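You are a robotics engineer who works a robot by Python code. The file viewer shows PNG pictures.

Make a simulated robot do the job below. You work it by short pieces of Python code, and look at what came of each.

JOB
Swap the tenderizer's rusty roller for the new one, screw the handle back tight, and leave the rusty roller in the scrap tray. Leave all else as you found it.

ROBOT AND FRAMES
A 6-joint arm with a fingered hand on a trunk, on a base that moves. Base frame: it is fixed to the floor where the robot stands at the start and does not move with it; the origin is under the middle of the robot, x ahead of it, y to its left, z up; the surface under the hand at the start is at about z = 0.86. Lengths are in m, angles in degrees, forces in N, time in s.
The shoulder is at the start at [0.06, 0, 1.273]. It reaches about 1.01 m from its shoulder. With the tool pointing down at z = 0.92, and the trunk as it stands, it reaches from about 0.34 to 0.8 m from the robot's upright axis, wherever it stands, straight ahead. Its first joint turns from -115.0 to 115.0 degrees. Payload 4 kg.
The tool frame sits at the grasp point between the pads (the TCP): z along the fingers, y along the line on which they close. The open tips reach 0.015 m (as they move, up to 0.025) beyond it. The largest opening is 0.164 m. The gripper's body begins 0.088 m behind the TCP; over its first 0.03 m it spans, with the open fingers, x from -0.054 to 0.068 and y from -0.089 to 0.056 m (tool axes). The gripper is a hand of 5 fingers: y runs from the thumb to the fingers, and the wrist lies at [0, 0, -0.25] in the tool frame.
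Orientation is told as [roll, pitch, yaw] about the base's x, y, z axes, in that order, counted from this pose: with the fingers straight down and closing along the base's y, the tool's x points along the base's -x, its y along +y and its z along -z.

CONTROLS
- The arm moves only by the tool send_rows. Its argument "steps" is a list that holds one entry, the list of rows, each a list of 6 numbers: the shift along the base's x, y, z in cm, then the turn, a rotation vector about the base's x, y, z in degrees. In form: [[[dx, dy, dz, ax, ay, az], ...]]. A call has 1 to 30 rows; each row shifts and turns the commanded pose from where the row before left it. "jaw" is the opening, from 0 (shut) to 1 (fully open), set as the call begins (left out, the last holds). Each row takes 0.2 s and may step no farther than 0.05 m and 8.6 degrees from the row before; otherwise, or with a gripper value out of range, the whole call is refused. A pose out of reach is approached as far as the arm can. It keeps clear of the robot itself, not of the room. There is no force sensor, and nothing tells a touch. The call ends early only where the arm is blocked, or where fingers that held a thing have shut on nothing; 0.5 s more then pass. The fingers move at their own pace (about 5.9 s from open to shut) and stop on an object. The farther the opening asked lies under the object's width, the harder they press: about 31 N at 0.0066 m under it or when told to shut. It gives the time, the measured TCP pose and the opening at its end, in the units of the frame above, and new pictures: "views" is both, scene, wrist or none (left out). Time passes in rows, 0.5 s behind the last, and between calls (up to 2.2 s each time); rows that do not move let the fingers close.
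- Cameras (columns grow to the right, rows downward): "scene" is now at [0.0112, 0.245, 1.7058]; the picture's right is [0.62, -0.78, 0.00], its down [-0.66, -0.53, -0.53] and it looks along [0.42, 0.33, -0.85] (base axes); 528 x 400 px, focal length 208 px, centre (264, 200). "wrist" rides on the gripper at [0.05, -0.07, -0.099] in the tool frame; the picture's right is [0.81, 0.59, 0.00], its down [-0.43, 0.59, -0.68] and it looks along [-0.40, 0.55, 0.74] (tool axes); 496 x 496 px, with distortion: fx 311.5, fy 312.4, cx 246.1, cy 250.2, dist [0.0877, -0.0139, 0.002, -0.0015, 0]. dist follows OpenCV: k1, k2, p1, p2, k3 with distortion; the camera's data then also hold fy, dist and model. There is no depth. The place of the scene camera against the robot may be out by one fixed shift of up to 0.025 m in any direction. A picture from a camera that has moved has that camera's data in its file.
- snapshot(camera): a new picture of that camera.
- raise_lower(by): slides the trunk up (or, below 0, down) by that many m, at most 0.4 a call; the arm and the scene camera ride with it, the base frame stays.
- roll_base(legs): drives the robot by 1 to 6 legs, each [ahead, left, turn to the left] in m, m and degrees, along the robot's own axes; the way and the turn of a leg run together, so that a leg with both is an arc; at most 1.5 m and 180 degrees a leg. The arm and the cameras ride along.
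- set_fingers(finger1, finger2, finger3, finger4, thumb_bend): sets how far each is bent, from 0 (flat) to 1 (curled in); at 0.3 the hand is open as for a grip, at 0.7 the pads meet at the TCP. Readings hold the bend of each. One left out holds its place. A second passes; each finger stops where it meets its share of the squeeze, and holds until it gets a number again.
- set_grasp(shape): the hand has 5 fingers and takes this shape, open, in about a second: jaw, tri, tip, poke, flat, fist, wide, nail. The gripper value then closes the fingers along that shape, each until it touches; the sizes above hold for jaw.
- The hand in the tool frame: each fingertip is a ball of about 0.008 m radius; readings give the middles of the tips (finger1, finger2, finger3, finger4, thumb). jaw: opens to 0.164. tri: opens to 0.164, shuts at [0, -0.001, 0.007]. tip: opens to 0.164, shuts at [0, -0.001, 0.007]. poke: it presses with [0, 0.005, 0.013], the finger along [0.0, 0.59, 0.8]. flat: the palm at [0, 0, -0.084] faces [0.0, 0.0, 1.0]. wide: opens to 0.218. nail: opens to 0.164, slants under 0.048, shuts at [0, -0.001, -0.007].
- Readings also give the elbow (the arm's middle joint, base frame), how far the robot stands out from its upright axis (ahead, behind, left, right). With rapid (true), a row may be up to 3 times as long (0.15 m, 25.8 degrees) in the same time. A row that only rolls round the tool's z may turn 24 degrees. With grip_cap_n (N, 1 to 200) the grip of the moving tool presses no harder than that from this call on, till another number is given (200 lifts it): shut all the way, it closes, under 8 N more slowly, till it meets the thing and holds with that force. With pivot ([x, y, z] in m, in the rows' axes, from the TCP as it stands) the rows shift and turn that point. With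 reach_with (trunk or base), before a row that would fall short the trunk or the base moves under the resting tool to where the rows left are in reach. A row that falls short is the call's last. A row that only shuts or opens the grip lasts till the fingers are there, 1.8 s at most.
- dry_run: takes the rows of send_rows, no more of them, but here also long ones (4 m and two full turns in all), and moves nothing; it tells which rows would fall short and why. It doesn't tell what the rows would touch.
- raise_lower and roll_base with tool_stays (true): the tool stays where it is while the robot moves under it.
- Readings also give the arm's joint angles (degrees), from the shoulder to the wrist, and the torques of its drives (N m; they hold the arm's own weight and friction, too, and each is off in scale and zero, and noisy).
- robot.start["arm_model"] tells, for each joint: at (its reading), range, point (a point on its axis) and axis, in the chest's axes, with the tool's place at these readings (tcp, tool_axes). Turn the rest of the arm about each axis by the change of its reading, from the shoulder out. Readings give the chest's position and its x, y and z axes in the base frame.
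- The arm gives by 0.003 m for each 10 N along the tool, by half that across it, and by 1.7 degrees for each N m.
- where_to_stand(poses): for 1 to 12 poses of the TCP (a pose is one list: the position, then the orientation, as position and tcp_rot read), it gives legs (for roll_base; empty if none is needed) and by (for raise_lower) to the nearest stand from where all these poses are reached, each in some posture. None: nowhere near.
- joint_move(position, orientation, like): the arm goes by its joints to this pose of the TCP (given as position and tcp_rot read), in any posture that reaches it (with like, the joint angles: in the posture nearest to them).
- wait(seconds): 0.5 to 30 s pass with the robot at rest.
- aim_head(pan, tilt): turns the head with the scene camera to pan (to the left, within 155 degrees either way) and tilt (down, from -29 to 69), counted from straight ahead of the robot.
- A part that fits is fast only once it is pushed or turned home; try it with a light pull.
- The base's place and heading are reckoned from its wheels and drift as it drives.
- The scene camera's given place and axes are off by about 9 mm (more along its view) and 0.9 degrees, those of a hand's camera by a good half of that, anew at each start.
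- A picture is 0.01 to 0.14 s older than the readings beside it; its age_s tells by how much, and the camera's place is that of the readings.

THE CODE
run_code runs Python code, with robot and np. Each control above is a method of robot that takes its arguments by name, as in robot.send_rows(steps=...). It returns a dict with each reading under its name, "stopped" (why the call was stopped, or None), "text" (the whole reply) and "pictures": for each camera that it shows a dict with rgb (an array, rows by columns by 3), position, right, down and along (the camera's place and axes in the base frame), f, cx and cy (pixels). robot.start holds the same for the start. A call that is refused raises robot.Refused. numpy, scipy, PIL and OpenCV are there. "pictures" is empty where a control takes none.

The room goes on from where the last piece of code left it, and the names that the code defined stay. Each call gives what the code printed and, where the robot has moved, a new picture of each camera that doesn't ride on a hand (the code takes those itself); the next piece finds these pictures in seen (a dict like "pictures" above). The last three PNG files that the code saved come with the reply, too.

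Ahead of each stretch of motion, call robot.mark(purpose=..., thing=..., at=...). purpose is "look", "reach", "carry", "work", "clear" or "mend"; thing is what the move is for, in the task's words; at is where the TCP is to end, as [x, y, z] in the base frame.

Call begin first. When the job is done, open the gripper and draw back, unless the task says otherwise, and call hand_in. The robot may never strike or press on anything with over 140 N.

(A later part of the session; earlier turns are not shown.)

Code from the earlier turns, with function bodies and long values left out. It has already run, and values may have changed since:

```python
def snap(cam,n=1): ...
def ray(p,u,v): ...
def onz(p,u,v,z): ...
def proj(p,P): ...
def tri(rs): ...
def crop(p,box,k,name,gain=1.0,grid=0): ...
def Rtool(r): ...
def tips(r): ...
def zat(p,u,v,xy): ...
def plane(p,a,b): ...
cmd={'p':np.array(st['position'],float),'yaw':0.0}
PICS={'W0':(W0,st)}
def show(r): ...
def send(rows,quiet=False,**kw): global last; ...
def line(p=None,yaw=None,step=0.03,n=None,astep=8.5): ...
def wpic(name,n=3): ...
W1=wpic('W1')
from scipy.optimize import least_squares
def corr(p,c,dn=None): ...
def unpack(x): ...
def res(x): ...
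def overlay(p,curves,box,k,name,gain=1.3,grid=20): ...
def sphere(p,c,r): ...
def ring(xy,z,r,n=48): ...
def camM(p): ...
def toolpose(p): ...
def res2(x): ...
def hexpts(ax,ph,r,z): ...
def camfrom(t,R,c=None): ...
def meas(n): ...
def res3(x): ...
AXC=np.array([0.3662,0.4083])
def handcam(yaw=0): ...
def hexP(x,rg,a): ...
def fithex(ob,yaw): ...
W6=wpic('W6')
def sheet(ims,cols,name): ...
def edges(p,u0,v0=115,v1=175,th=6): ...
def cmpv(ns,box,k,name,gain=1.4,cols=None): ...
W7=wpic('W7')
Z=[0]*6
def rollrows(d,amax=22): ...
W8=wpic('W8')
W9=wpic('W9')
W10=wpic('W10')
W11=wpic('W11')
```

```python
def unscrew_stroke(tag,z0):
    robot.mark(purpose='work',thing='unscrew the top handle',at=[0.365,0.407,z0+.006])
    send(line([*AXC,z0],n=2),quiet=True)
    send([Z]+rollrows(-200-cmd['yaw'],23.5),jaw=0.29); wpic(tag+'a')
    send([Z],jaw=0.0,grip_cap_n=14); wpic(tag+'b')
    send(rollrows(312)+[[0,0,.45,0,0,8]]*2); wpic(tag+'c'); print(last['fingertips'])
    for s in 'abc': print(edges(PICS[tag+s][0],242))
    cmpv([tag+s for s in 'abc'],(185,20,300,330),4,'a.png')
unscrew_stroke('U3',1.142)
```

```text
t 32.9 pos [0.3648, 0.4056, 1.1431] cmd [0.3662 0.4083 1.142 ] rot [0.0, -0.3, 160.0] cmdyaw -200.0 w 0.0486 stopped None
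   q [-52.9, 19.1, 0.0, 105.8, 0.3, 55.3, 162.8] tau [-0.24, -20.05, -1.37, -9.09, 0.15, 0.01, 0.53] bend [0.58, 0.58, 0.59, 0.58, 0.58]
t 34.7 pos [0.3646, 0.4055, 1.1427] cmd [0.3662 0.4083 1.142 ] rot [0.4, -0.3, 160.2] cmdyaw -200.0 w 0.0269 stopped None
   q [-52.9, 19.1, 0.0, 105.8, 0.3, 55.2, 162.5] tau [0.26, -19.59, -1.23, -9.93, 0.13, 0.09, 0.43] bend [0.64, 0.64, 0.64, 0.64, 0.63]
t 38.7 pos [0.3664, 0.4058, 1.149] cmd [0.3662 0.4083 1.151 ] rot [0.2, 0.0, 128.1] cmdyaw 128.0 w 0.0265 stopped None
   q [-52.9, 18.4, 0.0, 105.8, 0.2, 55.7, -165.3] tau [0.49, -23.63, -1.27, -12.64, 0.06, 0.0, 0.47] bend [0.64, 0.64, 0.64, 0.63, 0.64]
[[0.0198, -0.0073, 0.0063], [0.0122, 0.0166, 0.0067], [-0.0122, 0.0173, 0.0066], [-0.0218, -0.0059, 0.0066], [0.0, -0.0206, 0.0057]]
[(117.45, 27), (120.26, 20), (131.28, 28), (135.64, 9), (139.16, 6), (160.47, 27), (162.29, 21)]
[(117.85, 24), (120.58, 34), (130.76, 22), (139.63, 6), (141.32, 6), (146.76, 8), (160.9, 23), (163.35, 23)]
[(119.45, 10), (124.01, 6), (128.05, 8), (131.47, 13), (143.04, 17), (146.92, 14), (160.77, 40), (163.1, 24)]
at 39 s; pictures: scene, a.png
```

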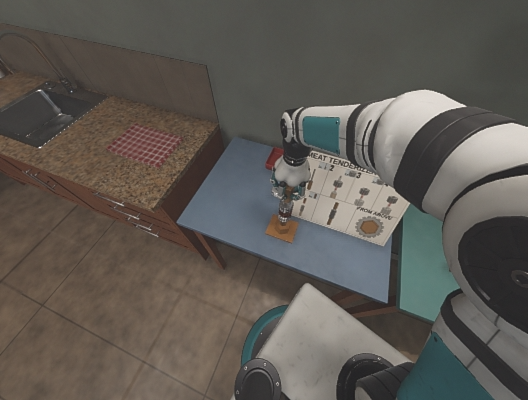

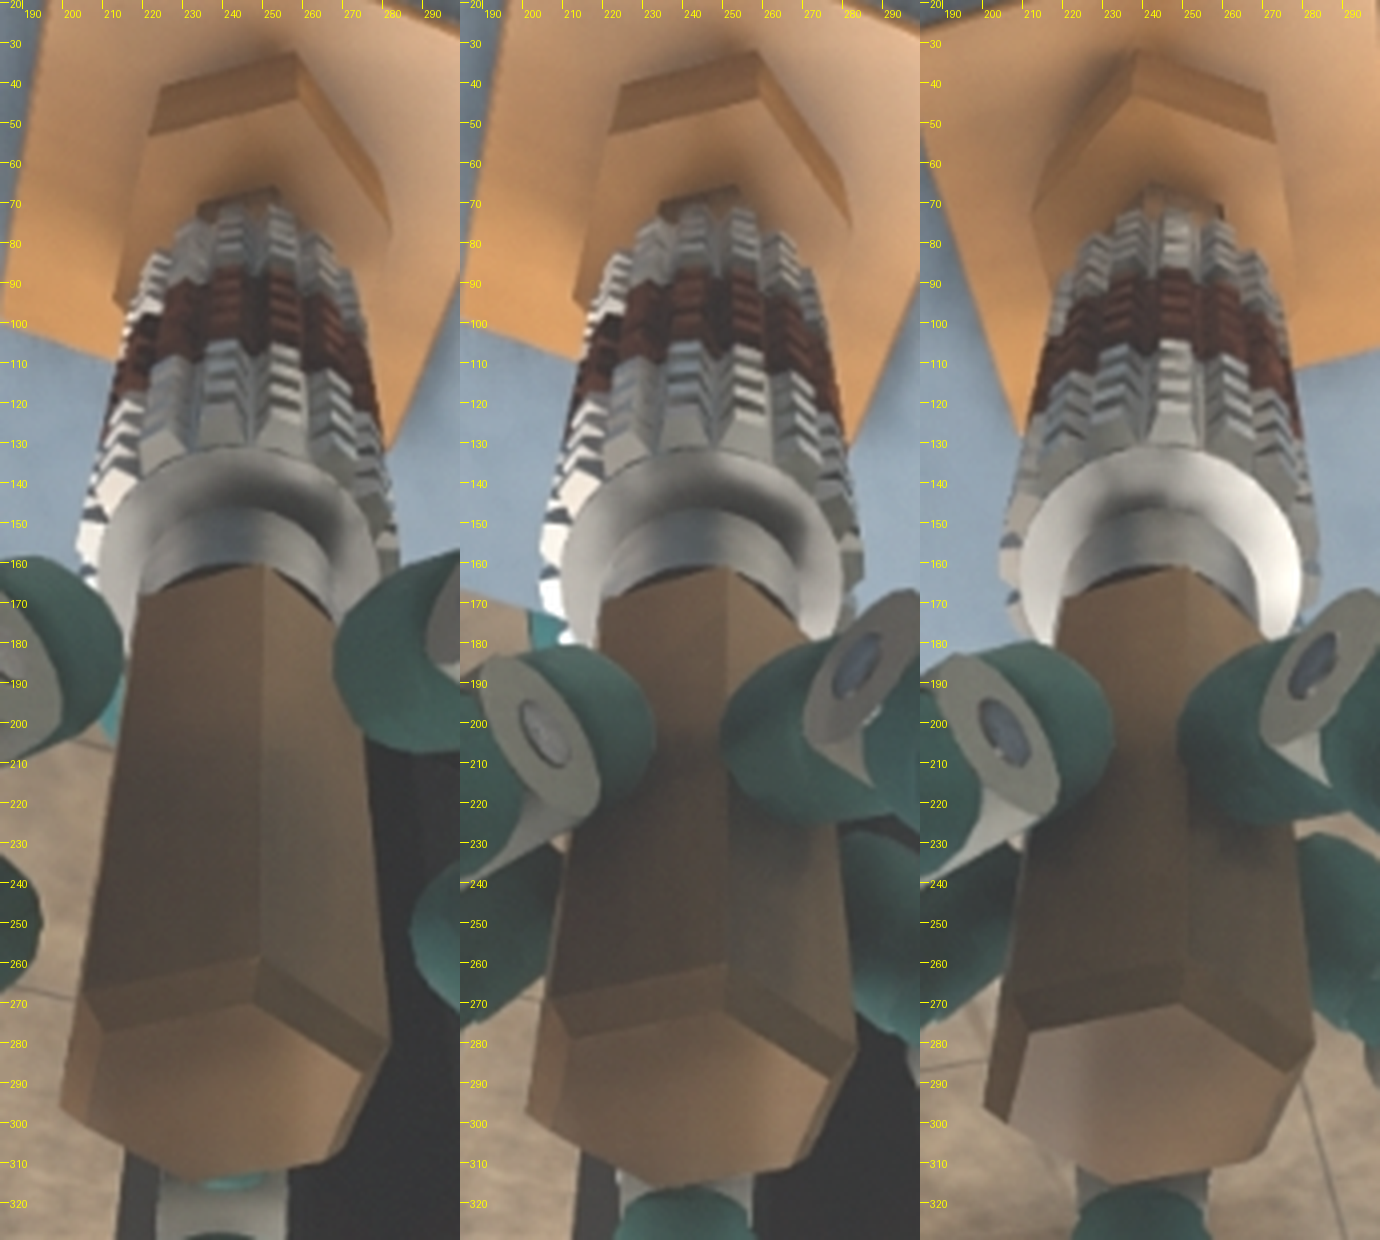

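```python
from scipy.ndimage import map_coordinates, gaussian_filter
def findedges(img,uv,nrm,rng=2.0,th=3.0):
    s=np.arange(-rng-.5,rng+.51,.125); tan=np.c_[-nrm[:,1],nrm[:,0]]
    prof=0
    for dt in(-.7,0,.7):
        P=uv[:,None]+nrm[:,None]*s[None,:,None]+dt*tan[:,None]
        prof=prof+np.stack([map_coordinates(img[...,c],[P[...,1],P[...,0]],order=3,prefilter=False) for c in range(3)],-1)/3
    g=np.linalg.norm(prof[:,8:]-prof[:,:-8],axis=2); ss=s[4:-4]
    i=g.argmax(1); ok=(i>0)&(i<len(ss)-1)&(g.max(1)>th)
    return uv+nrm*ss[i][:,None],ok
def edgefit(rgb,q,model,x0,rngs=(3,2,1.2),prior=None,th=3.0,mask=None):
    img=rgb.astype(float); x=np.array(x0,float)
    for rng in rngs:
        P,Tn=model(x); uv=proj(q,P); t=proj(q,P+1e-5*Tn)-uv; t/=np.linalg.norm(t,axis=1)[:,None]; nrm=np.c_[t[:,1],-t[:,0]]
        E,ok=findedges(img,uv,nrm,rng,th)
        if mask is not None: ok&=mask(uv)
        def f(x):
            r=((proj(q,model(x)[0])-E)*nrm).sum(1)[ok]
            return r if prior is None else np.r_[r,prior(x)]
        s=least_squares(f,x,x_scale=.001,loss='soft_l1',f_scale=.3); x=s.x
    return x,E[ok],float(np.median(np.abs(s.fun))),int(ok.sum())
def seg(a,b,n=10):
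    t=np.linspace(.12,.88,n)[:,None]; return a+(b-a)*t,np.tile((b-a)/np.linalg.norm(b-a),(n,1))
def arc(c,r,a0,a1,n=30,tilt=(0,0)):
    t=np.radians(np.linspace(a0,a1,n)); d=np.c_[np.cos(t),np.sin(t)]; tn=np.c_[-np.sin(t),np.cos(t)]
    return np.c_[c[0]+r*d[:,0],c[1]+r*d[:,1],c[2]-r*d@np.array(tilt)],np.c_[tn,-tn@np.array(tilt)]
def cat(L): return np.vstack([l[0] for l in L]),np.vstack([l[1] for l in L])
QH=handcam(125.5)   # hand frame with the camera at azimuth ~0
print(QH['position'])
def hexmodel(x):
    L=[]
    for a in range(0,360,60): L.append(seg(hexP(x,'B',a),hexP(x,'B',a+60)))
    az=(np.arange(0,360,60)+np.degrees(x[5])+180)%360-180; order=np.argsort(np.abs(az))
    us=[proj(QH,hexP(x,'A',a))[0,0] for a in range(0,360,60)]
    for i in (np.argmin(us),np.argmax(us)):
        A_,C_=hexP(x,'A',60*i),hexP(x,'C',60*i); L.append(seg(A_,A_+(C_-A_)*.25,8))
    fz=(np.arange(0,360,60)+30+np.degrees(x[5])+180)%360-180
    for i in sorted(np.argsort(np.abs(fz))[:2]): L.append(seg(hexP(x,'C',60*i),hexP(x,'C',60*i+60),8))
    return cat(L)
def hexsearch(rgb,x0=None):
    g=gaussian_filter(rgb.astype(float),(1.2,1.2,0)); gy,gx=np.gradient(g,axis=(0,1)); best=[]
    for dx in np.arange(-.004,.0041,.001):
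      for dy in np.arange(-.002,.0021,.001):
        for ph in np.radians(np.arange(-30,30,5)):
            x=np.array([dx,dy,.025,0,0,ph]); 
            if x0 is not None: x[2]=x0
            P,Tn=hexmodel(x); uv=proj(QH,P[:76]); t=proj(QH,P[:76]+1e-5*Tn[:76])-uv; t/=np.linalg.norm(t,axis=1)[:,None]
            i,j=uv[:,1].round().astype(int),uv[:,0].round().astype(int)
            best.append((np.minimum(np.linalg.norm(gx[i,j]*t[:,1:2]-gy[i,j]*t[:,0:1],axis=1),8).sum(),x))
    return max(best,key=lambda b:b[0])[1]
def handlefit(n,z0=None,rol=True):
    rgb=PICS[n][0]['rgb']
    x,E,m,k=edgefit(rgb,QH,hexmodel,hexsearch(rgb,z0),(3,2.5,1.5,1))
    s='%s A %s tilt %s ph %.1f (%.2f,%d)'%(n,(x[:3]*1000).round(2),np.degrees(x[3:5]).round(2),np.degrees(x[5]),m,k)
    if rol:
        y,E2,m2,k2=edgefit(rgb,QH,lambda y:arc(y,.02107,-105,105,50,x[3:5]),[x[0]-.094*x[3],x[1]-.094*x[4],x[2]-.094],(3,2,1))
        z,_,m3,_=edgefit(rgb,QH,lambda h:arc([x[0]+h[0]*x[3],x[1]+h[0]*x[4]+h[1],x[2]+h[0]],.02107,-105,105,50,x[3:5]),[-.094,0],(3,2,1))
        s+=' | roller free %s dz %.2f; coaxial dz %.2f'%((y*1000).round(2),(x[2]-y[2])*1000,-z[0]*1000)
    print(s); return x
for n in ['W3','W4','W6','W7','W8','W9','W10','W11','U3a','U3b','U3c']: handlefit(n)
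```

```text
[ 0.092  -0.0034  0.1018]
W3 A [ 1.04 -0.82 24.33] tilt [-0.29  0.25] ph -18.9 (0.15,83) | roller free [  0.64  -0.36 -67.7 ] dz 92.03; coaxial dz 89.83
W4 A [-1.96 -0.82 25.73] tilt [-0.86  0.14] ph -17.4 (0.16,82) | roller free [ -1.08  -0.27 -66.41] dz 92.14; coaxial dz 91.00
W6 A [-3.34  1.31 25.04] tilt [-1.73 -0.1 ] ph -8.4 (0.14,81) | roller free [ -2.92   1.45 -68.01] dz 93.05; coaxial dz 90.56
W7 A [-3.47  1.13 24.74] tilt [-1.79 -0.33] ph -8.3 (0.15,79) | roller free [ -2.91   1.39 -68.49] dz 93.22; coaxial dz 89.92
W8 A [ 0.45 -0.3  24.82] tilt [-0.21 -0.27] ph 20.3 (0.12,82) | roller free [ -0.29   0.04 -70.44] dz 95.26; coaxial dz 92.27
W9 A [-0.77 -1.33 25.37] tilt [-0.55 -0.49] ph 20.3 (0.13,80) | roller free [ -0.52  -0.82 -67.33] dz 92.70; coaxial dz 91.29
W10 A [-0.28 -1.96 25.3 ] tilt [-0.71 -0.81] ph 19.2 (0.12,74) | roller free [ -0.92  -1.04 -68.96] dz 94.26; coaxial dz 89.94
W11 A [-0.56 -2.02 25.15] tilt [-0.34 -1.16] ph 19.5 (0.13,78) | roller free [ -1.01  -0.89 -68.89] dz 94.04; coaxial dz 91.64
U3a A [ 0.77 -0.14 25.66] tilt [-1.03  0.12] ph -12.1 (0.14,87) | roller free [  0.16  -0.18 -70.3 ] dz 95.95; coaxial dz 89.62
U3b A [ 0.01 -0.79 25.8 ] tilt [-0.54  0.27] ph -12.9 (0.12,85) | roller free [  0.31  -0.59 -68.47] dz 94.27; coaxial dz 92.88
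U3c A [ 0.63 -0.57 25.66] tilt [-0.82  0.04] ph -13.0 (0.17,83) | roller free [ -0.12  -0.54 -69.73] dz 95.39; coaxial dz 90.21
at 39 s; pictures: none, as the robot has not moved
```

```python
unscrew_stroke('U4',1.143)
for s in 'abc': handlefit('U4'+s)
```

```text
t 44.3 pos [0.365, 0.4063, 1.1439] cmd [0.3662 0.4083 1.143 ] rot [0.2, 0.0, 159.7] cmdyaw -200.0 w 0.0479 stopped None
   q [-53.0, 18.9, 0.0, 105.9, 0.1, 55.1, 163.3] tau [-0.06, -18.93, -1.4, -9.66, 0.26, 0.08, 0.47] bend [0.59, 0.58, 0.58, 0.59, 0.58]
t 46.1 pos [0.3642, 0.4065, 1.1438] cmd [0.3662 0.4083 1.143 ] rot [0.1, 0.0, 159.8] cmdyaw -200.0 w 0.0254 stopped None
   q [-53.0, 18.8, 0.0, 106.1, 0.1, 55.1, 163.1] tau [-0.09, -20.15, -1.39, -9.52, 0.1, -0.02, 0.53] bend [0.63, 0.63, 0.64, 0.64, 0.64]
t 50.2 pos [0.3664, 0.4055, 1.1508] cmd [0.3662 0.4083 1.152 ] rot [0.0, 0.3, 128.1] cmdyaw 128.0 w 0.0249 stopped None
   q [-53.0, 18.1, 0.0, 105.9, -0.2, 55.8, -164.9] tau [0.3, -24.9, -1.05, -13.22, 0.04, -0.04, 0.51] bend [0.63, 0.63, 0.64, 0.65, 0.64]
[[0.0209, -0.0067, 0.0073], [0.0131, 0.0174, 0.007], [-0.0111, 0.0157, 0.0064], [-0.0175, -0.0062, 0.0053], [0.0006, -0.0208, 0.006]]
[(117.43, 25), (119.88, 18), (129.7, 13), (131.47, 39), (135.9, 13), (146.6, 14), (160.53, 30), (162.42, 22)]
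[(118.41, 14), (130.17, 40), (134.97, 22), (145.48, 14), (159.56, 30)]
[(117.36, 7), (128.47, 27), (138.82, 16), (145.51, 25), (158.73, 41), (160.04, 27)]
U4a A [ 0.75 -0.5  25.54] tilt [-0.84  0.1 ] ph 14.5 (0.14,76) | roller free [  0.    -0.56 -69.84] dz 95.38; coaxial dz 90.19
U4b A [ 1.78 -0.3  25.89] tilt [-0.72 -0.06] ph 14.3 (0.15,74) | roller free [  0.87  -0.28 -69.3 ] dz 95.19; coaxial dz 90.44
U4c A [ 1.86 -0.73 25.25] tilt [-0.39 -0.42] ph 15.3 (0.12,86) | roller free [  0.72  -0.37 -71.15] dz 96.40; coaxial dz 91.93
at 50 s; pictures: scene, a.png
```

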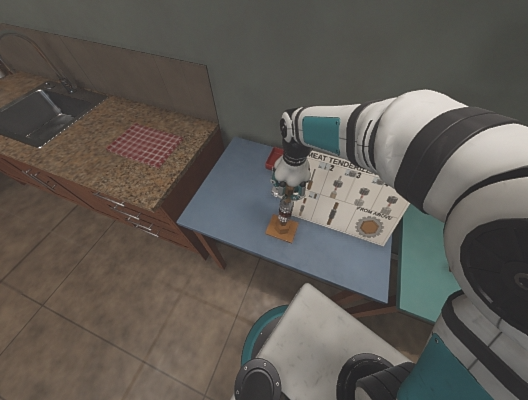

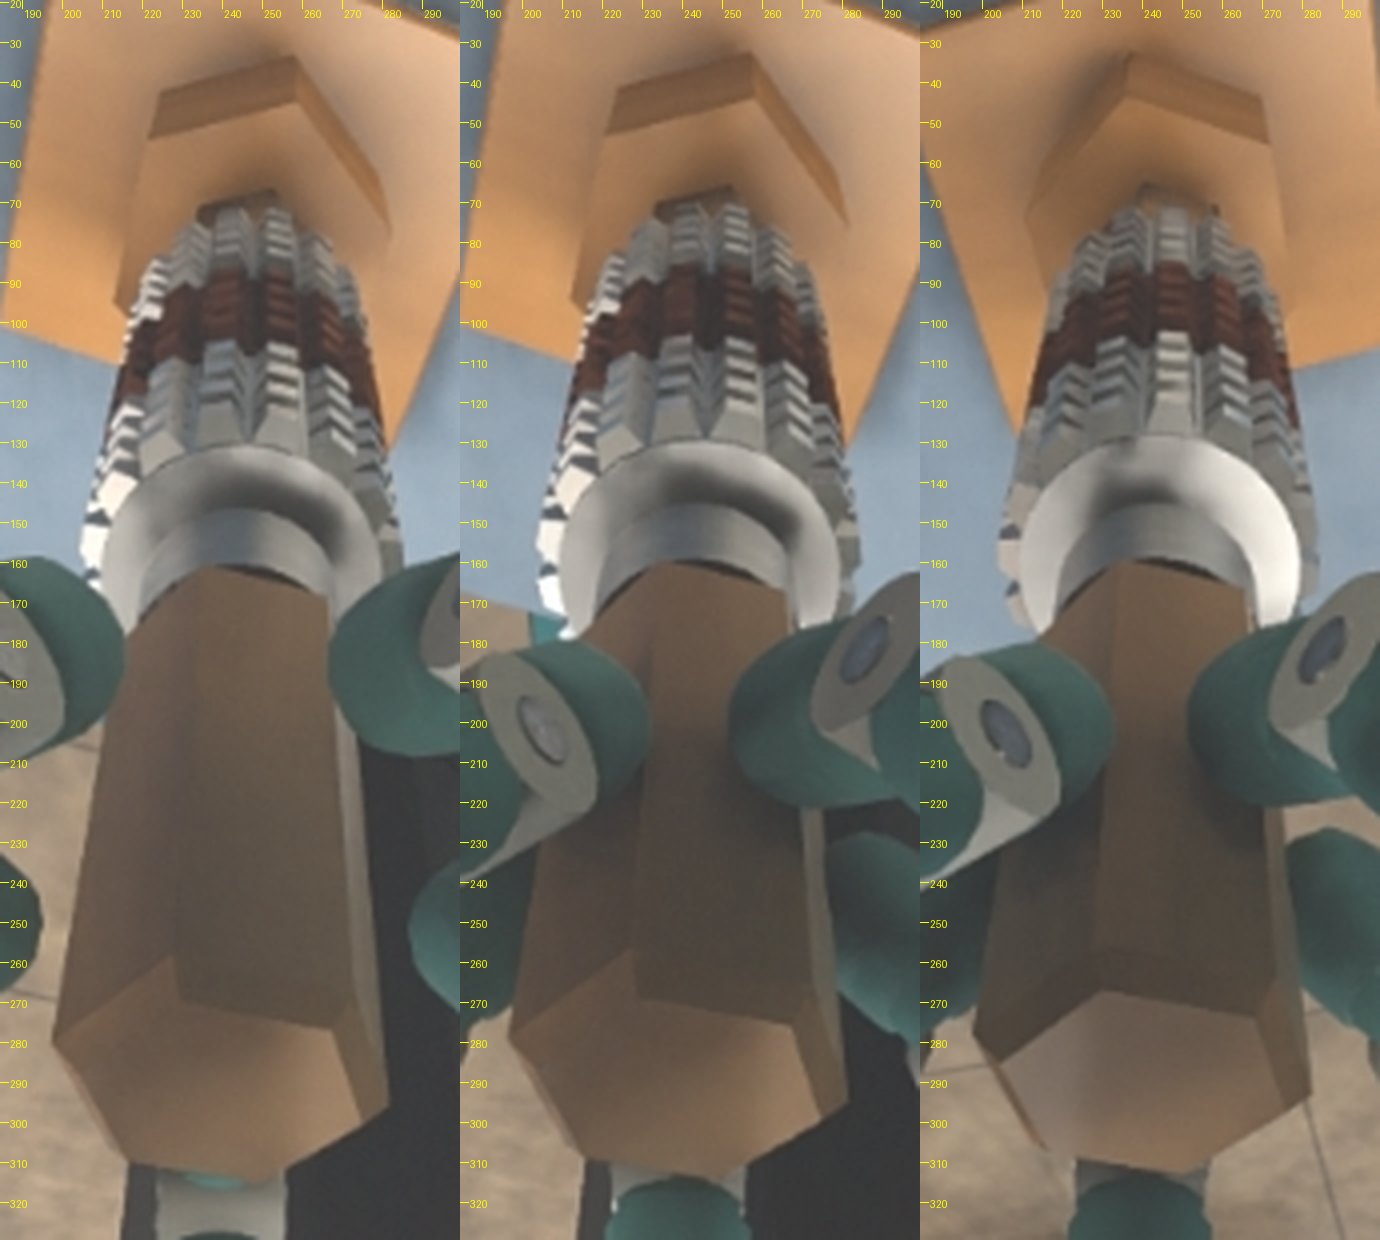

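```python
def gapdz(n):
    rgb=PICS[n][0]['rgb']; x=handlefit(n,rol=False)
    best=None
    for h in (.094,.098,.102,.106,.110):
        y,E2,m2,k2=edgefit(rgb,QH,lambda y:arc(y,.02107,-105,105,50,x[3:5]),[x[0]*.5,x[1],x[2]-h],(2.5,2,1))
        sc=k2/(m2+.1)
        if best is None or sc>best[0]: best=(sc,y,m2,k2)
    print('   roller',best[1]*1000,best[2:], 'dz',(x[2]-best[1][2])*1000); return (x[2]-best[1][2])*1000
gapdz('U4c')
for i in (5,6):
    unscrew_stroke('U%d'%i,1.143+.0012*(i-4))
    b=gapdz('U%db'%i); c=gapdz('U%dc'%i)
    if c-b>3 or c-b<0: break
```

```text
U4c A [ 1.86 -0.73 25.25] tilt [-0.39 -0.42] ph 15.3 (0.12,86)
   roller [  0.713   -0.3797 -71.1973] (0.09093308122700007, 48) dz 96.44891743522453
t 55.7 pos [0.3645, 0.4065, 1.1458] cmd [0.3662 0.4083 1.1442] rot [0.2, 0.0, 160.0] cmdyaw -200.0 w 0.0483 stopped None
   q [-53.0, 18.8, 0.0, 105.9, 0.0, 55.3, 163.0] tau [0.06, -18.75, -1.37, -9.69, 0.25, 0.05, 0.46] bend [0.58, 0.58, 0.58, 0.58, 0.58]
t 57.4 pos [0.3645, 0.4056, 1.1451] cmd [0.3662 0.4083 1.1442] rot [0.0, -0.1, 160.2] cmdyaw -200.0 w 0.0276 stopped None
   q [-53.0, 18.8, 0.0, 106.0, 0.0, 55.3, 162.8] tau [0.14, -20.14, -1.48, -9.38, 0.22, 0.3, 0.47] bend [0.64, 0.64, 0.64, 0.64, 0.63]
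t 61.5 pos [0.3658, 0.4061, 1.1502] cmd [0.3662 0.4083 1.1532] rot [-0.1, 0.2, 128.0] cmdyaw 128.0 w 0.0269 stopped None
   q [-53.1, 18.1, 0.0, 106.0, -0.2, 55.7, -164.8] tau [-0.62, -25.48, -1.13, -13.09, 0.18, 0.23, 0.47] bend [0.64, 0.64, 0.64, 0.63, 0.63]
[[0.0181, -0.0071, 0.0064], [0.0119, 0.0168, 0.0055], [-0.0126, 0.0175, 0.0056], [-0.0211, -0.0081, 0.0062], [-0.0004, -0.0212, 0.0055]]
[(118.54, 15), (128.93, 18), (130.42, 36), (134.67, 15), (146.5, 14), (160.39, 34), (162.48, 28)]
[(117.38, 19), (119.72, 16), (129.72, 13), (131.45, 40), (133.77, 8), (136.48, 10), (138.38, 9), (147.7, 13), (161.65, 33), (164.46, 25)]
[(118.59, 17), (122.66, 9), (124.59, 7), (129.54, 9), (142.26, 16), (147.52, 50), (161.33, 52), (163.6, 33)]
U5b A [-0.05 -0.65 25.93] tilt [-0.98 -0.01] ph -16.6 (0.13,82)
   roller [ -0.301   -0.7468 -70.4606] (0.2042138496237045, 46) dz 96.38944128761759
U5c A [ 0.48 -0.49 25.42] tilt [-0.49 -0.14] ph -16.6 (0.12,72)
   roller [ -0.4933  -0.4633 -72.1214] (0.09559181574908471, 47) dz 97.54485923796108
t 66.9 pos [0.3652, 0.4061, 1.1472] cmd [0.3662 0.4083 1.1454] rot [0.0, 0.1, 159.9] cmdyaw -200.0 w 0.0484 stopped None
   q [-52.9, 18.5, 0.0, 106.0, 0.0, 55.2, 163.0] tau [-0.42, -18.74, -1.38, -9.6, 0.14, 0.11, 0.49] bend [0.58, 0.59, 0.59, 0.58, 0.58]
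t 68.5 pos [0.3651, 0.4061, 1.146] cmd [0.3662 0.4083 1.1454] rot [0.2, 0.0, 160.2] cmdyaw -200.0 w 0.0268 stopped None
   q [-53.0, 18.7, 0.0, 105.9, 0.0, 55.4, 163.0] tau [-0.07, -20.24, -1.48, -10.01, 0.16, 0.04, 0.51] bend [0.64, 0.63, 0.64, 0.64, 0.64]
t 72.5 pos [0.3637, 0.405, 1.155] cmd [0.3662 0.4083 1.1544] rot [0.1, 0.2, 128.2] cmdyaw 128.0 w 0.0268 stopped None
   q [-53.1, 18.0, 0.0, 105.5, -0.1, 56.6, -165.0] tau [0.24, -20.0, -1.08, -10.16, 0.18, 0.08, 0.54] bend [0.64, 0.63, 0.64, 0.65, 0.64]
[[0.0196, -0.0065, 0.0064], [0.0132, 0.0186, 0.0072], [-0.012, 0.0174, 0.006], [-0.0192, -0.0055, 0.0058], [0.0, -0.0198, 0.007]]
[(116.52, 10), (118.62, 11), (130.41, 28), (134.79, 13), (146.67, 14), (160.55, 29), (162.4, 25)]
[(116.47, 9), (118.55, 10), (122.41, 6), (128.58, 10), (130.49, 32), (132.72, 8), (135.09, 13), (147.14, 12), (160.63, 28), (162.48, 32)]
[(121.96, 20), (139.5, 85), (147.48, 69), (161.4, 69), (163.47, 27)]
U6b A [ 0.42  0.17 25.87] tilt [-0.57 -0.24] ph 11.4 (0.14,74)
   roller [  0.0045  -0.0031 -71.0763] (0.1987583859633038, 46) dz 96.94263270052416
U6c A [ 0.62 -0.32 26.01] tilt [-0.63 -0.63] ph 11.4 (0.13,86)
   roller [  0.7364   0.3505 -80.4262] (0.11636555878993188, 50) dz 106.43707299736276
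at 73 s; pictures: scene, a.png
```

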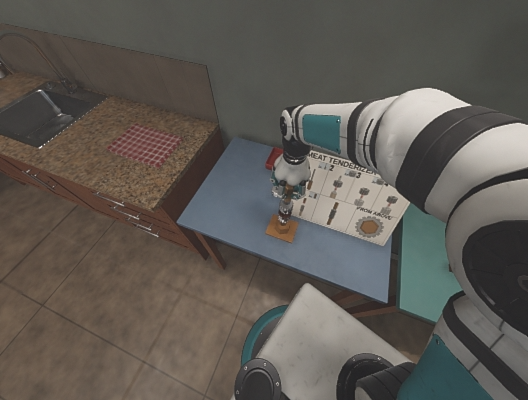

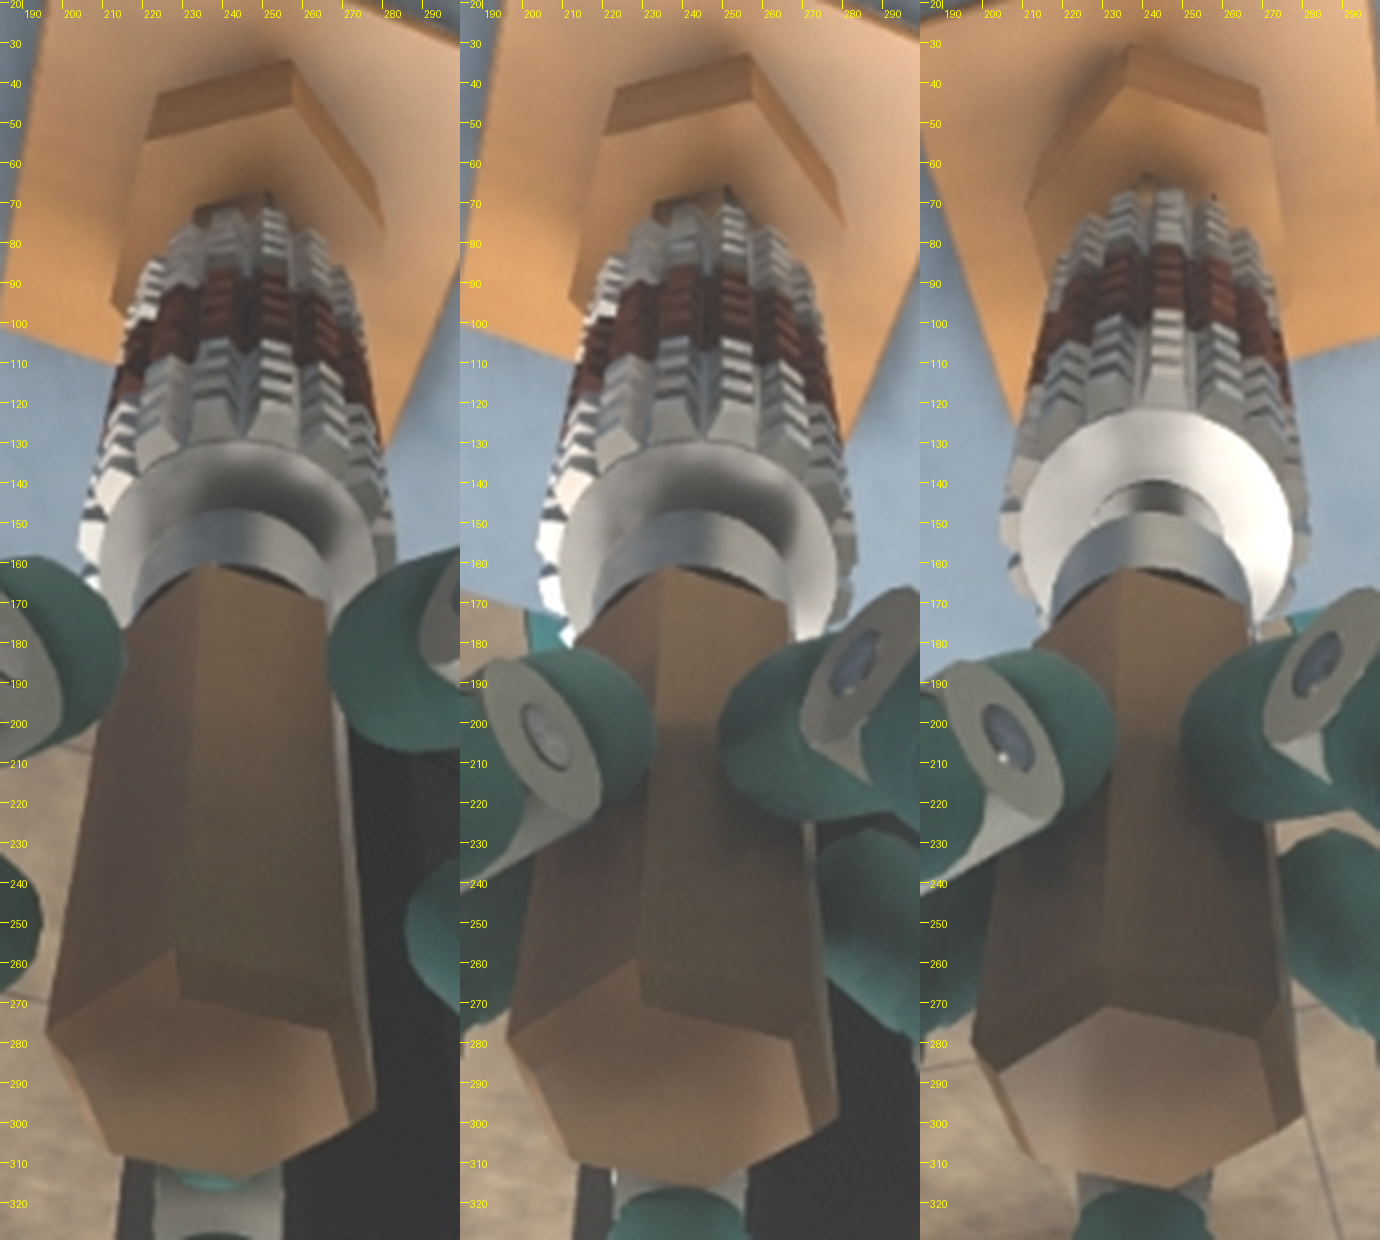

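```python
robot.mark(purpose='carry',thing='top handle',at=[0.31,0.69,0.94])
send([[0,0,.8,0,0,0],[0,0,1.5,0,0,0],[0,0,2.2,0,0,0]])
H1=wpic('H1',4); handlefit('H1',rol=False)
crop(H1,(185,10,300,200),7,'a.png',1.3,10)
crop(W1,(335,135,400,195),14,'b.png',1.2,10)
SS=snap('scene',3); crop(SS,(150,200,450,400),4,'c.png',1.6,20)
r=robot.where_to_stand(poses=[[.365,.407,1.2,0,0,0],[.365,.407,1.02,0,0,-60],[.63,.625,.9,0,0,-60],[.63,.625,1.0,0,0,-60],[.5,.535,.89,0,0,-60],[.31,.69,.94,0,0,0]]); print(r['text'])
```

```text
t 73.6 pos [0.3656, 0.4046, 1.2013] cmd [0.3662 0.4083 1.1994] rot [0.1, 0.2, 128.1] cmdyaw 128.0 w 0.0267 stopped None
   q [-53.0, 14.7, 0.0, 102.7, -0.1, 62.6, -165.0] tau [-0.08, -18.69, -1.58, -10.94, 0.14, 0.11, 0.52] bend [0.64, 0.63, 0.64, 0.65, 0.64]
H1 A [ 0.44 -0.52 26.  ] tilt [-0.76 -0.77] ph 11.1 (0.15,86)
legs: [[0.0, 0.375, 0.0]]
by: 0.0
at 74 s; pictures: scene, a.png, b.png, c.png
```

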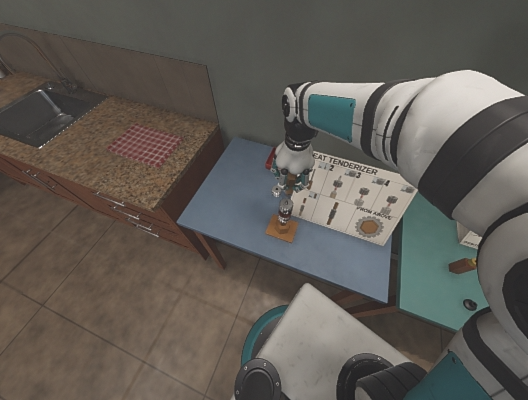

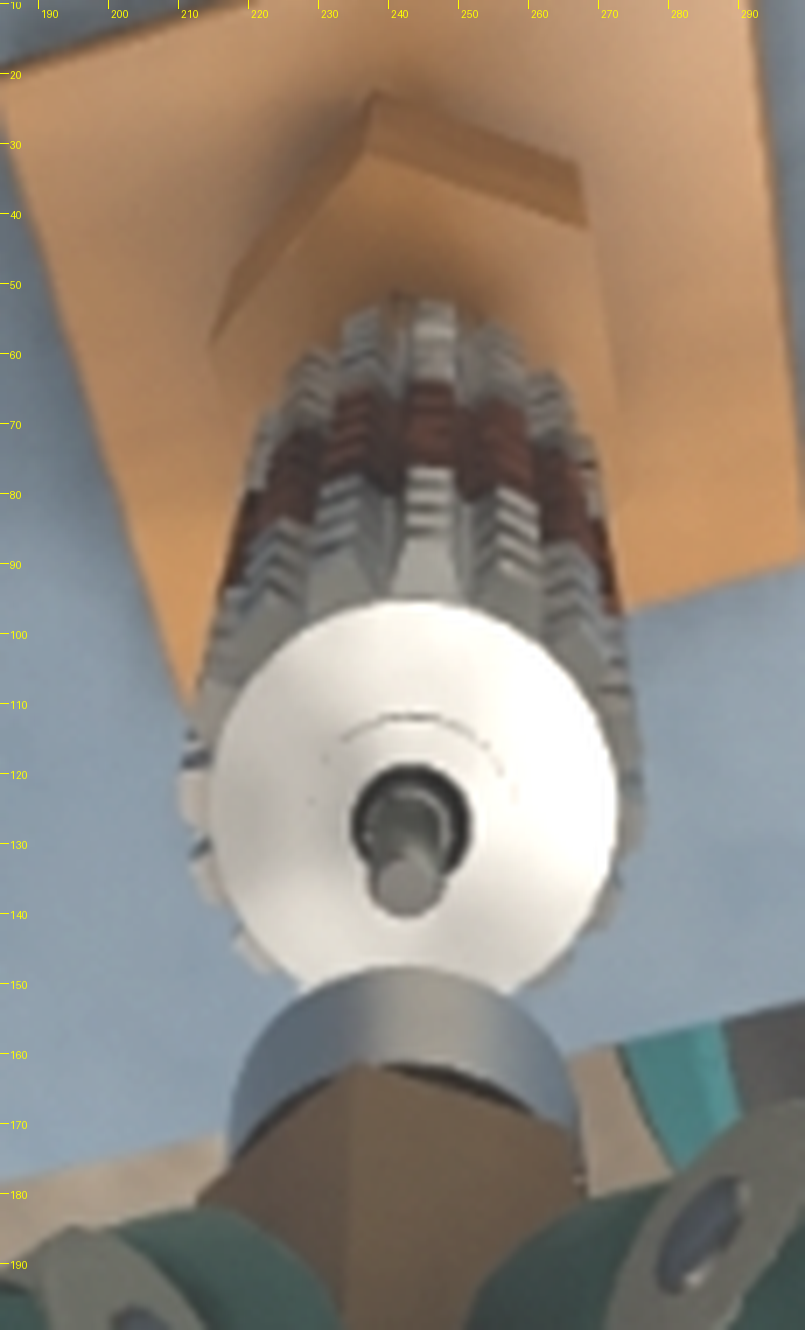

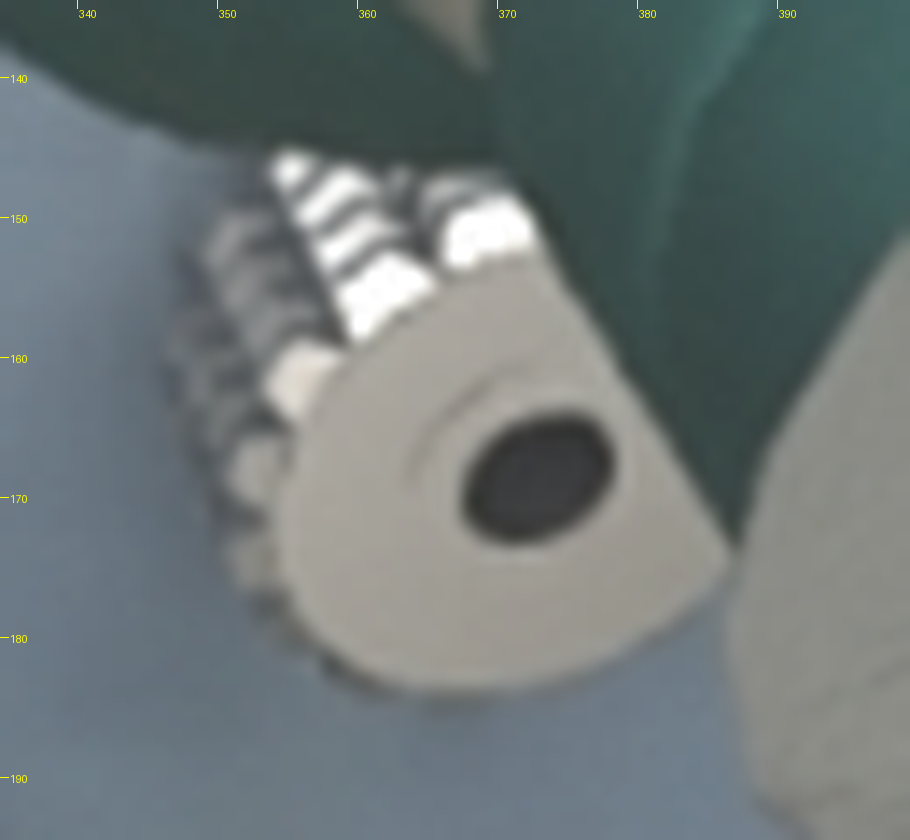

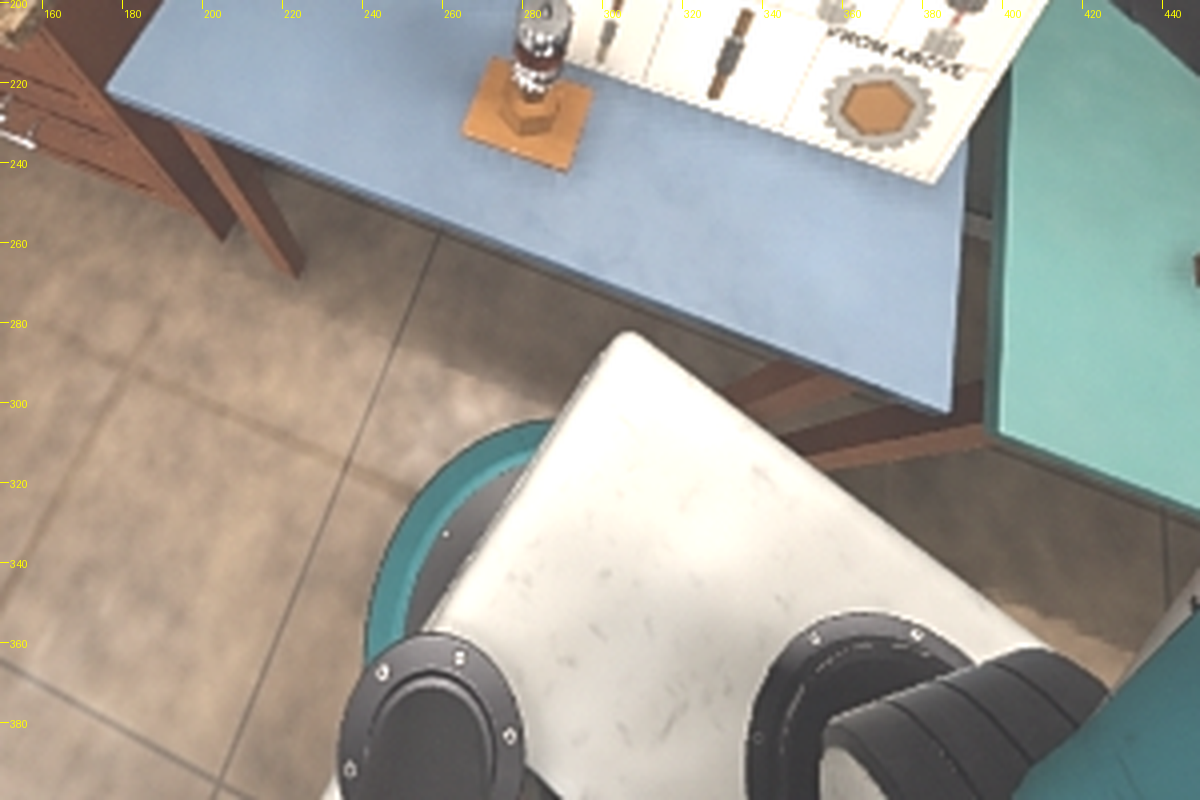

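```python
def wcam(n):
    t,R=meas(n); q=camfrom(t,R); q['rgb']=PICS[n][0]['rgb']; return q
q0,q1=wcam('W0'),wcam('W1')
for zt in (.86,.868):
  print('new roller',onz(q1,372.8,168.5,zt+.036),'tray floor-level corner',onz(q0,232,265,zt),onz(q1,349,238,zt),'rim',[onz(q0,u,v,zt+.035) for u,v in [(233,283),(194,316),(146,237),(122,286)]])
for b in ([-.035,.30],[-.03,.33],[-.02,.35]):
    P=np.array([cmd['p'],[.63-b[0],.615-b[1],1.2],[.63-b[0],.615-b[1],1.0],[.63-b[0],.615-b[1],.89],[.5-b[0],.535-b[1],.89],[.365-b[0],.407-b[1],1.21],[.365-b[0],.407-b[1],1.02],[.34-b[0],.56-b[1],.885]])
    rows=[[*(100*(P[i+1]-P[i])),0,0,-188 if i==0 else 0] for i in range(len(P)-1)]
    print(b,robot.dry_run(steps=[[[float(x) for x in r] for r in rows]])['text'])
# stud and ferrule sizes
y,E,m,k=edgefit(H1['rgb'],QH,lambda y:arc(y,.02107,-140,140,60),[0,0,-.126]); print('roller',y*1000,m,k)
for nm,r0,h0,a in (('bore',.0062,0,120),('boss',.0105,0,50)):
    z,E,m,k=edgefit(H1['rgb'],QH,lambda w:arc([w[0],w[1],y[2]+h0],w[2],-a,a,40),[y[0],y[1],r0],(1.5,1)); print(nm,z*1000,m,k)
z,E,m,k=edgefit(H1['rgb'],QH,lambda w:arc([y[0],w[0],w[1]],w[2],80,280,40),[y[1],y[2]+.013,.0037],(2,1.5,1)); print('stud',z*1000,m,k)
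x=handlefit('H1',rol=False)
z,E,m,k=edgefit(H1['rgb'],QH,lambda w:arc([w[0],w[1],x[2]-.0915],w[2],-75,75,40),[0,0,.0145],(3,2,1)); print('ferrule',z*1000,m,k)
```

```text
new roller [0.5015 0.5354 0.896 ] tray floor-level corner [0.5933 0.6681 0.86  ] [0.6429 0.515  0.86  ] rim [array([0.5953, 0.6761, 0.895 ]), array([0.7129, 0.7094, 0.895 ]), array([0.6385, 0.5212, 0.895 ]), array([0.7543, 0.5741, 0.895 ])]
new roller [0.4964 0.5331 0.904 ] tray floor-level corner [0.5881 0.6617 0.868 ] [0.6354 0.5133 0.868 ] rim [array([0.5895, 0.6689, 0.903 ]), array([0.7044, 0.7015, 0.903 ]), array([0.6317, 0.5175, 0.903 ]), array([0.7448, 0.5692, 0.903 ])]
[-0.035, 0.3] every row is in reach
fingertips at the last pose, as now bent (base frame): [[0.358, 0.272, 0.88], [0.383, 0.278, 0.879], [0.394, 0.256, 0.88], [0.378, 0.238, 0.88], [0.356, 0.248, 0.88]]
[-0.03, 0.33] every row is in reach
fingertips at the last pose, as now bent (base frame): [[0.353, 0.242, 0.88], [0.378, 0.248, 0.879], [0.389, 0.226, 0.88], [0.373, 0.208, 0.88], [0.351, 0.218, 0.88]]
[-0.02, 0.35] every row is in reach
fingertips at the last pose, as now bent (base frame): [[0.343, 0.222, 0.88], [0.368, 0.228, 0.879], [0.379, 0.206, 0.88], [0.363, 0.188, 0.88], [0.341, 0.198, 0.88]]
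roller [   0.1441    1.1521 -126.772 ] 0.06699399133304865 60
bore [-0.2429  1.2999  6.2626] 0.028089033797648575 40
boss [-1.0733  1.3817 12.2057] 0.09770979357759335 40
stud [   1.5733 -113.4477    4.0307] 0.08806616260452962 38
H1 A [ 0.44 -0.52 26.  ] tilt [-0.76 -0.77] ph 11.1 (0.15,86)
ferrule [-1.2093  0.6291 14.7394] 0.0178580106045651 40
at 74 s; pictures: scene
```

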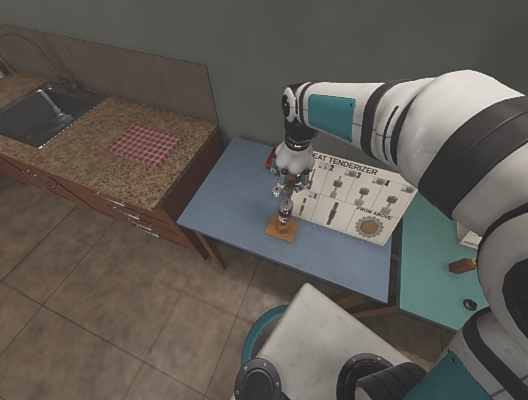

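```python
robot.mark(purpose='carry',thing='top handle',at=[0.325,0.70,0.935])
r=robot.roll_base(legs=[[-0.035,0.32,0]]); last=r; print(r['text'])
H2=wpic('H2'); handlefit('H2',rol=False)
S7=snap('scene',4)
crop(H2,(0,0,496,496),2,'a.png',1.3,20)
crop(S7,(200,120,460,340),5,'b.png',1.4,10)
```

```text
t: 76.2
position: [0.3317, 0.7271, 1.2027]
tcp_rot: [0.0, 0.1, 128.2]
width: 0.0263
shape: jaw
bend: [0.64, 0.63, 0.64, 0.64, 0.64]
fingertips: [[0.0203, -0.006, 0.0065], [0.0132, 0.0186, 0.0072], [-0.012, 0.0174, 0.006], [-0.0192, -0.0055, 0.0058], [0.0, -0.0198, 0.007]]
joint angles: [-52.9, 14.6, 0.0, 102.8, -0.1, 62.6, -165.0]
joint torques: [-0.52, -18.25, -1.35, -10.67, 0.11, 0.11, 0.53]
elbow: [0.1034, 0.4238, 1.6054]
trunk travel left (down, up): [-0.801, 0.189]
robot x, y, heading: [-0.0323, 0.3217, -0.0]
stands out: [0.482, 0.318, 0.467, 0.308]
chest position: [-0.0311, 0.3252, 1.2718]
chest axes: [[1.0, 0.0033, -0.0008], [-0.0033, 1.0, -0.0016], [0.0008, 0.0016, 1.0]]
head pan, tilt: [38.5, 57.8]
H2 A [ 0.07 -0.45 25.73] tilt [-0.44 -0.37] ph 11.3 (0.11,81)
at 76 s; pictures: scene, a.png, b.png
```

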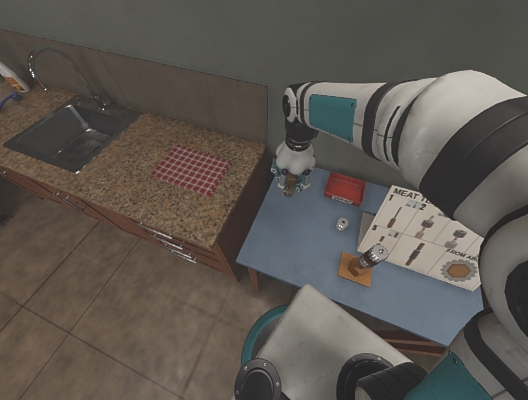

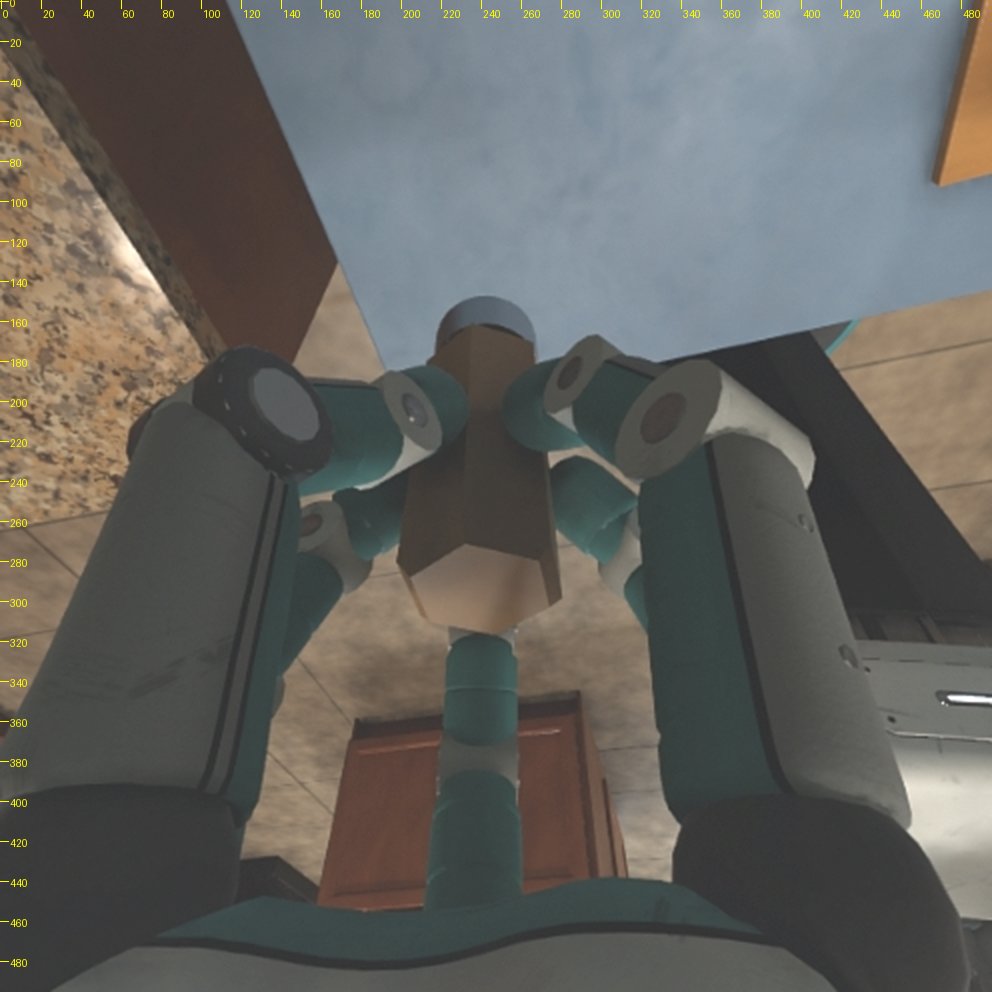

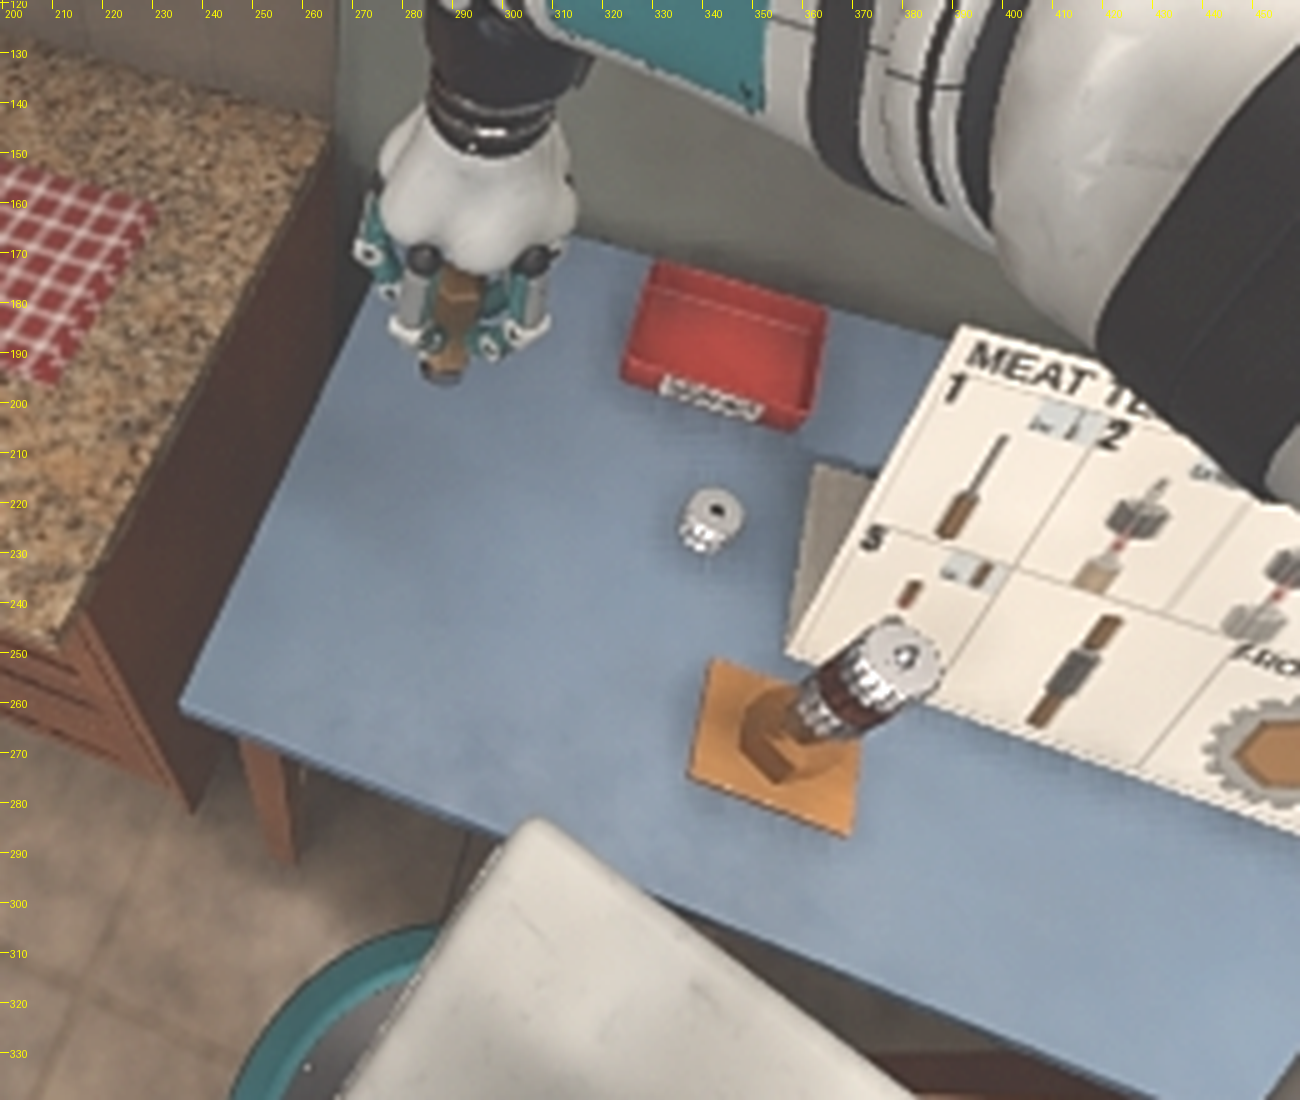

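```python
qh=wcam('H2')
print('P1',tri([ray(qh,469.7,92),ray(wcam('W2'),169.3,48),ray(wcam('W3'),182.5,99),ray(wcam('W0'),337.5,18)]))
P1=tri([ray(qh,469.7,92),ray(wcam('W3'),182.5,99)])[0]; print('plate foot',zat(qh,465.3,89.5,P1[:2]),P1)
BASE=np.array([-0.0323,0.3219,0]); cmd['p']=cmd['p']+BASE
def smooth(pts,yaws,v=0.035,a=8.4):
    # rows along a rounded path through the way points, eased at both ends
    from scipy.interpolate import PchipInterpolator
    P=np.vstack([cmd['p']]+[np.array(p,float) for p in pts]); Y=np.r_[cmd['yaw'],yaws]
    d=np.maximum(np.linalg.norm(np.diff(P,axis=0),axis=1)/v,np.abs(np.diff(Y))/a); s=np.r_[0,np.cumsum(d)]
    fp=PchipInterpolator(s,P)
    for n in range(max(2,int(np.ceil(s[-1]))),80):
        w=np.ones(n); w[0]=w[-1]=.5; u=np.r_[0,np.cumsum(w)]/w.sum()*s[-1]
        dp=np.diff(fp(u),axis=0); dy=np.diff(np.interp(u,s,Y))
        if np.abs(dy).max()<=8.55 and np.linalg.norm(dp,axis=1).max()<=min(.049,v*1.25): break
    return [[*(100*p),0,0,y] for p,y in zip(dp,dy)]
HP=np.array([0.325,0.70])
robot.mark(purpose='carry',thing='top handle',at=[*HP,0.932])
send(smooth([[*HP,0.942]],[40]))
H3=wpic('H3'); handlefit('H3',rol=False); print(last['chest position'])
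crop(H3,(0,0,496,496),2,'a.png',1.3,20)
```

```text
P1 (array([0.302 , 0.4487, 0.8724]), [0.0011796606675106213, 0.0014182136864365113, 0.0008817863661554587, 0.0013019015160727608])
plate foot [0.3013 0.4479 0.8582] [0.3011 0.4479 0.8695]
t 79.1 pos [0.3237, 0.7005, 0.9442] cmd [0.325 0.7   0.942] rot [-0.2, 0.4, 40.3] cmdyaw 40.0 w 0.0259 stopped None
   q [-51.6, 37.5, 0.0, 113.2, -0.1, 29.6, -78.3] tau [0.16, -22.45, -1.31, -6.72, 0.12, 0.01, 0.46] bend [0.64, 0.63, 0.64, 0.65, 0.64]
H3 A [ 0.31 -0.45 25.97] tilt [-0.91 -0.45] ph 11.6 (0.17,73)
[-0.0305, 0.3268, 1.2725]
at 79 s; pictures: scene, a.png
```

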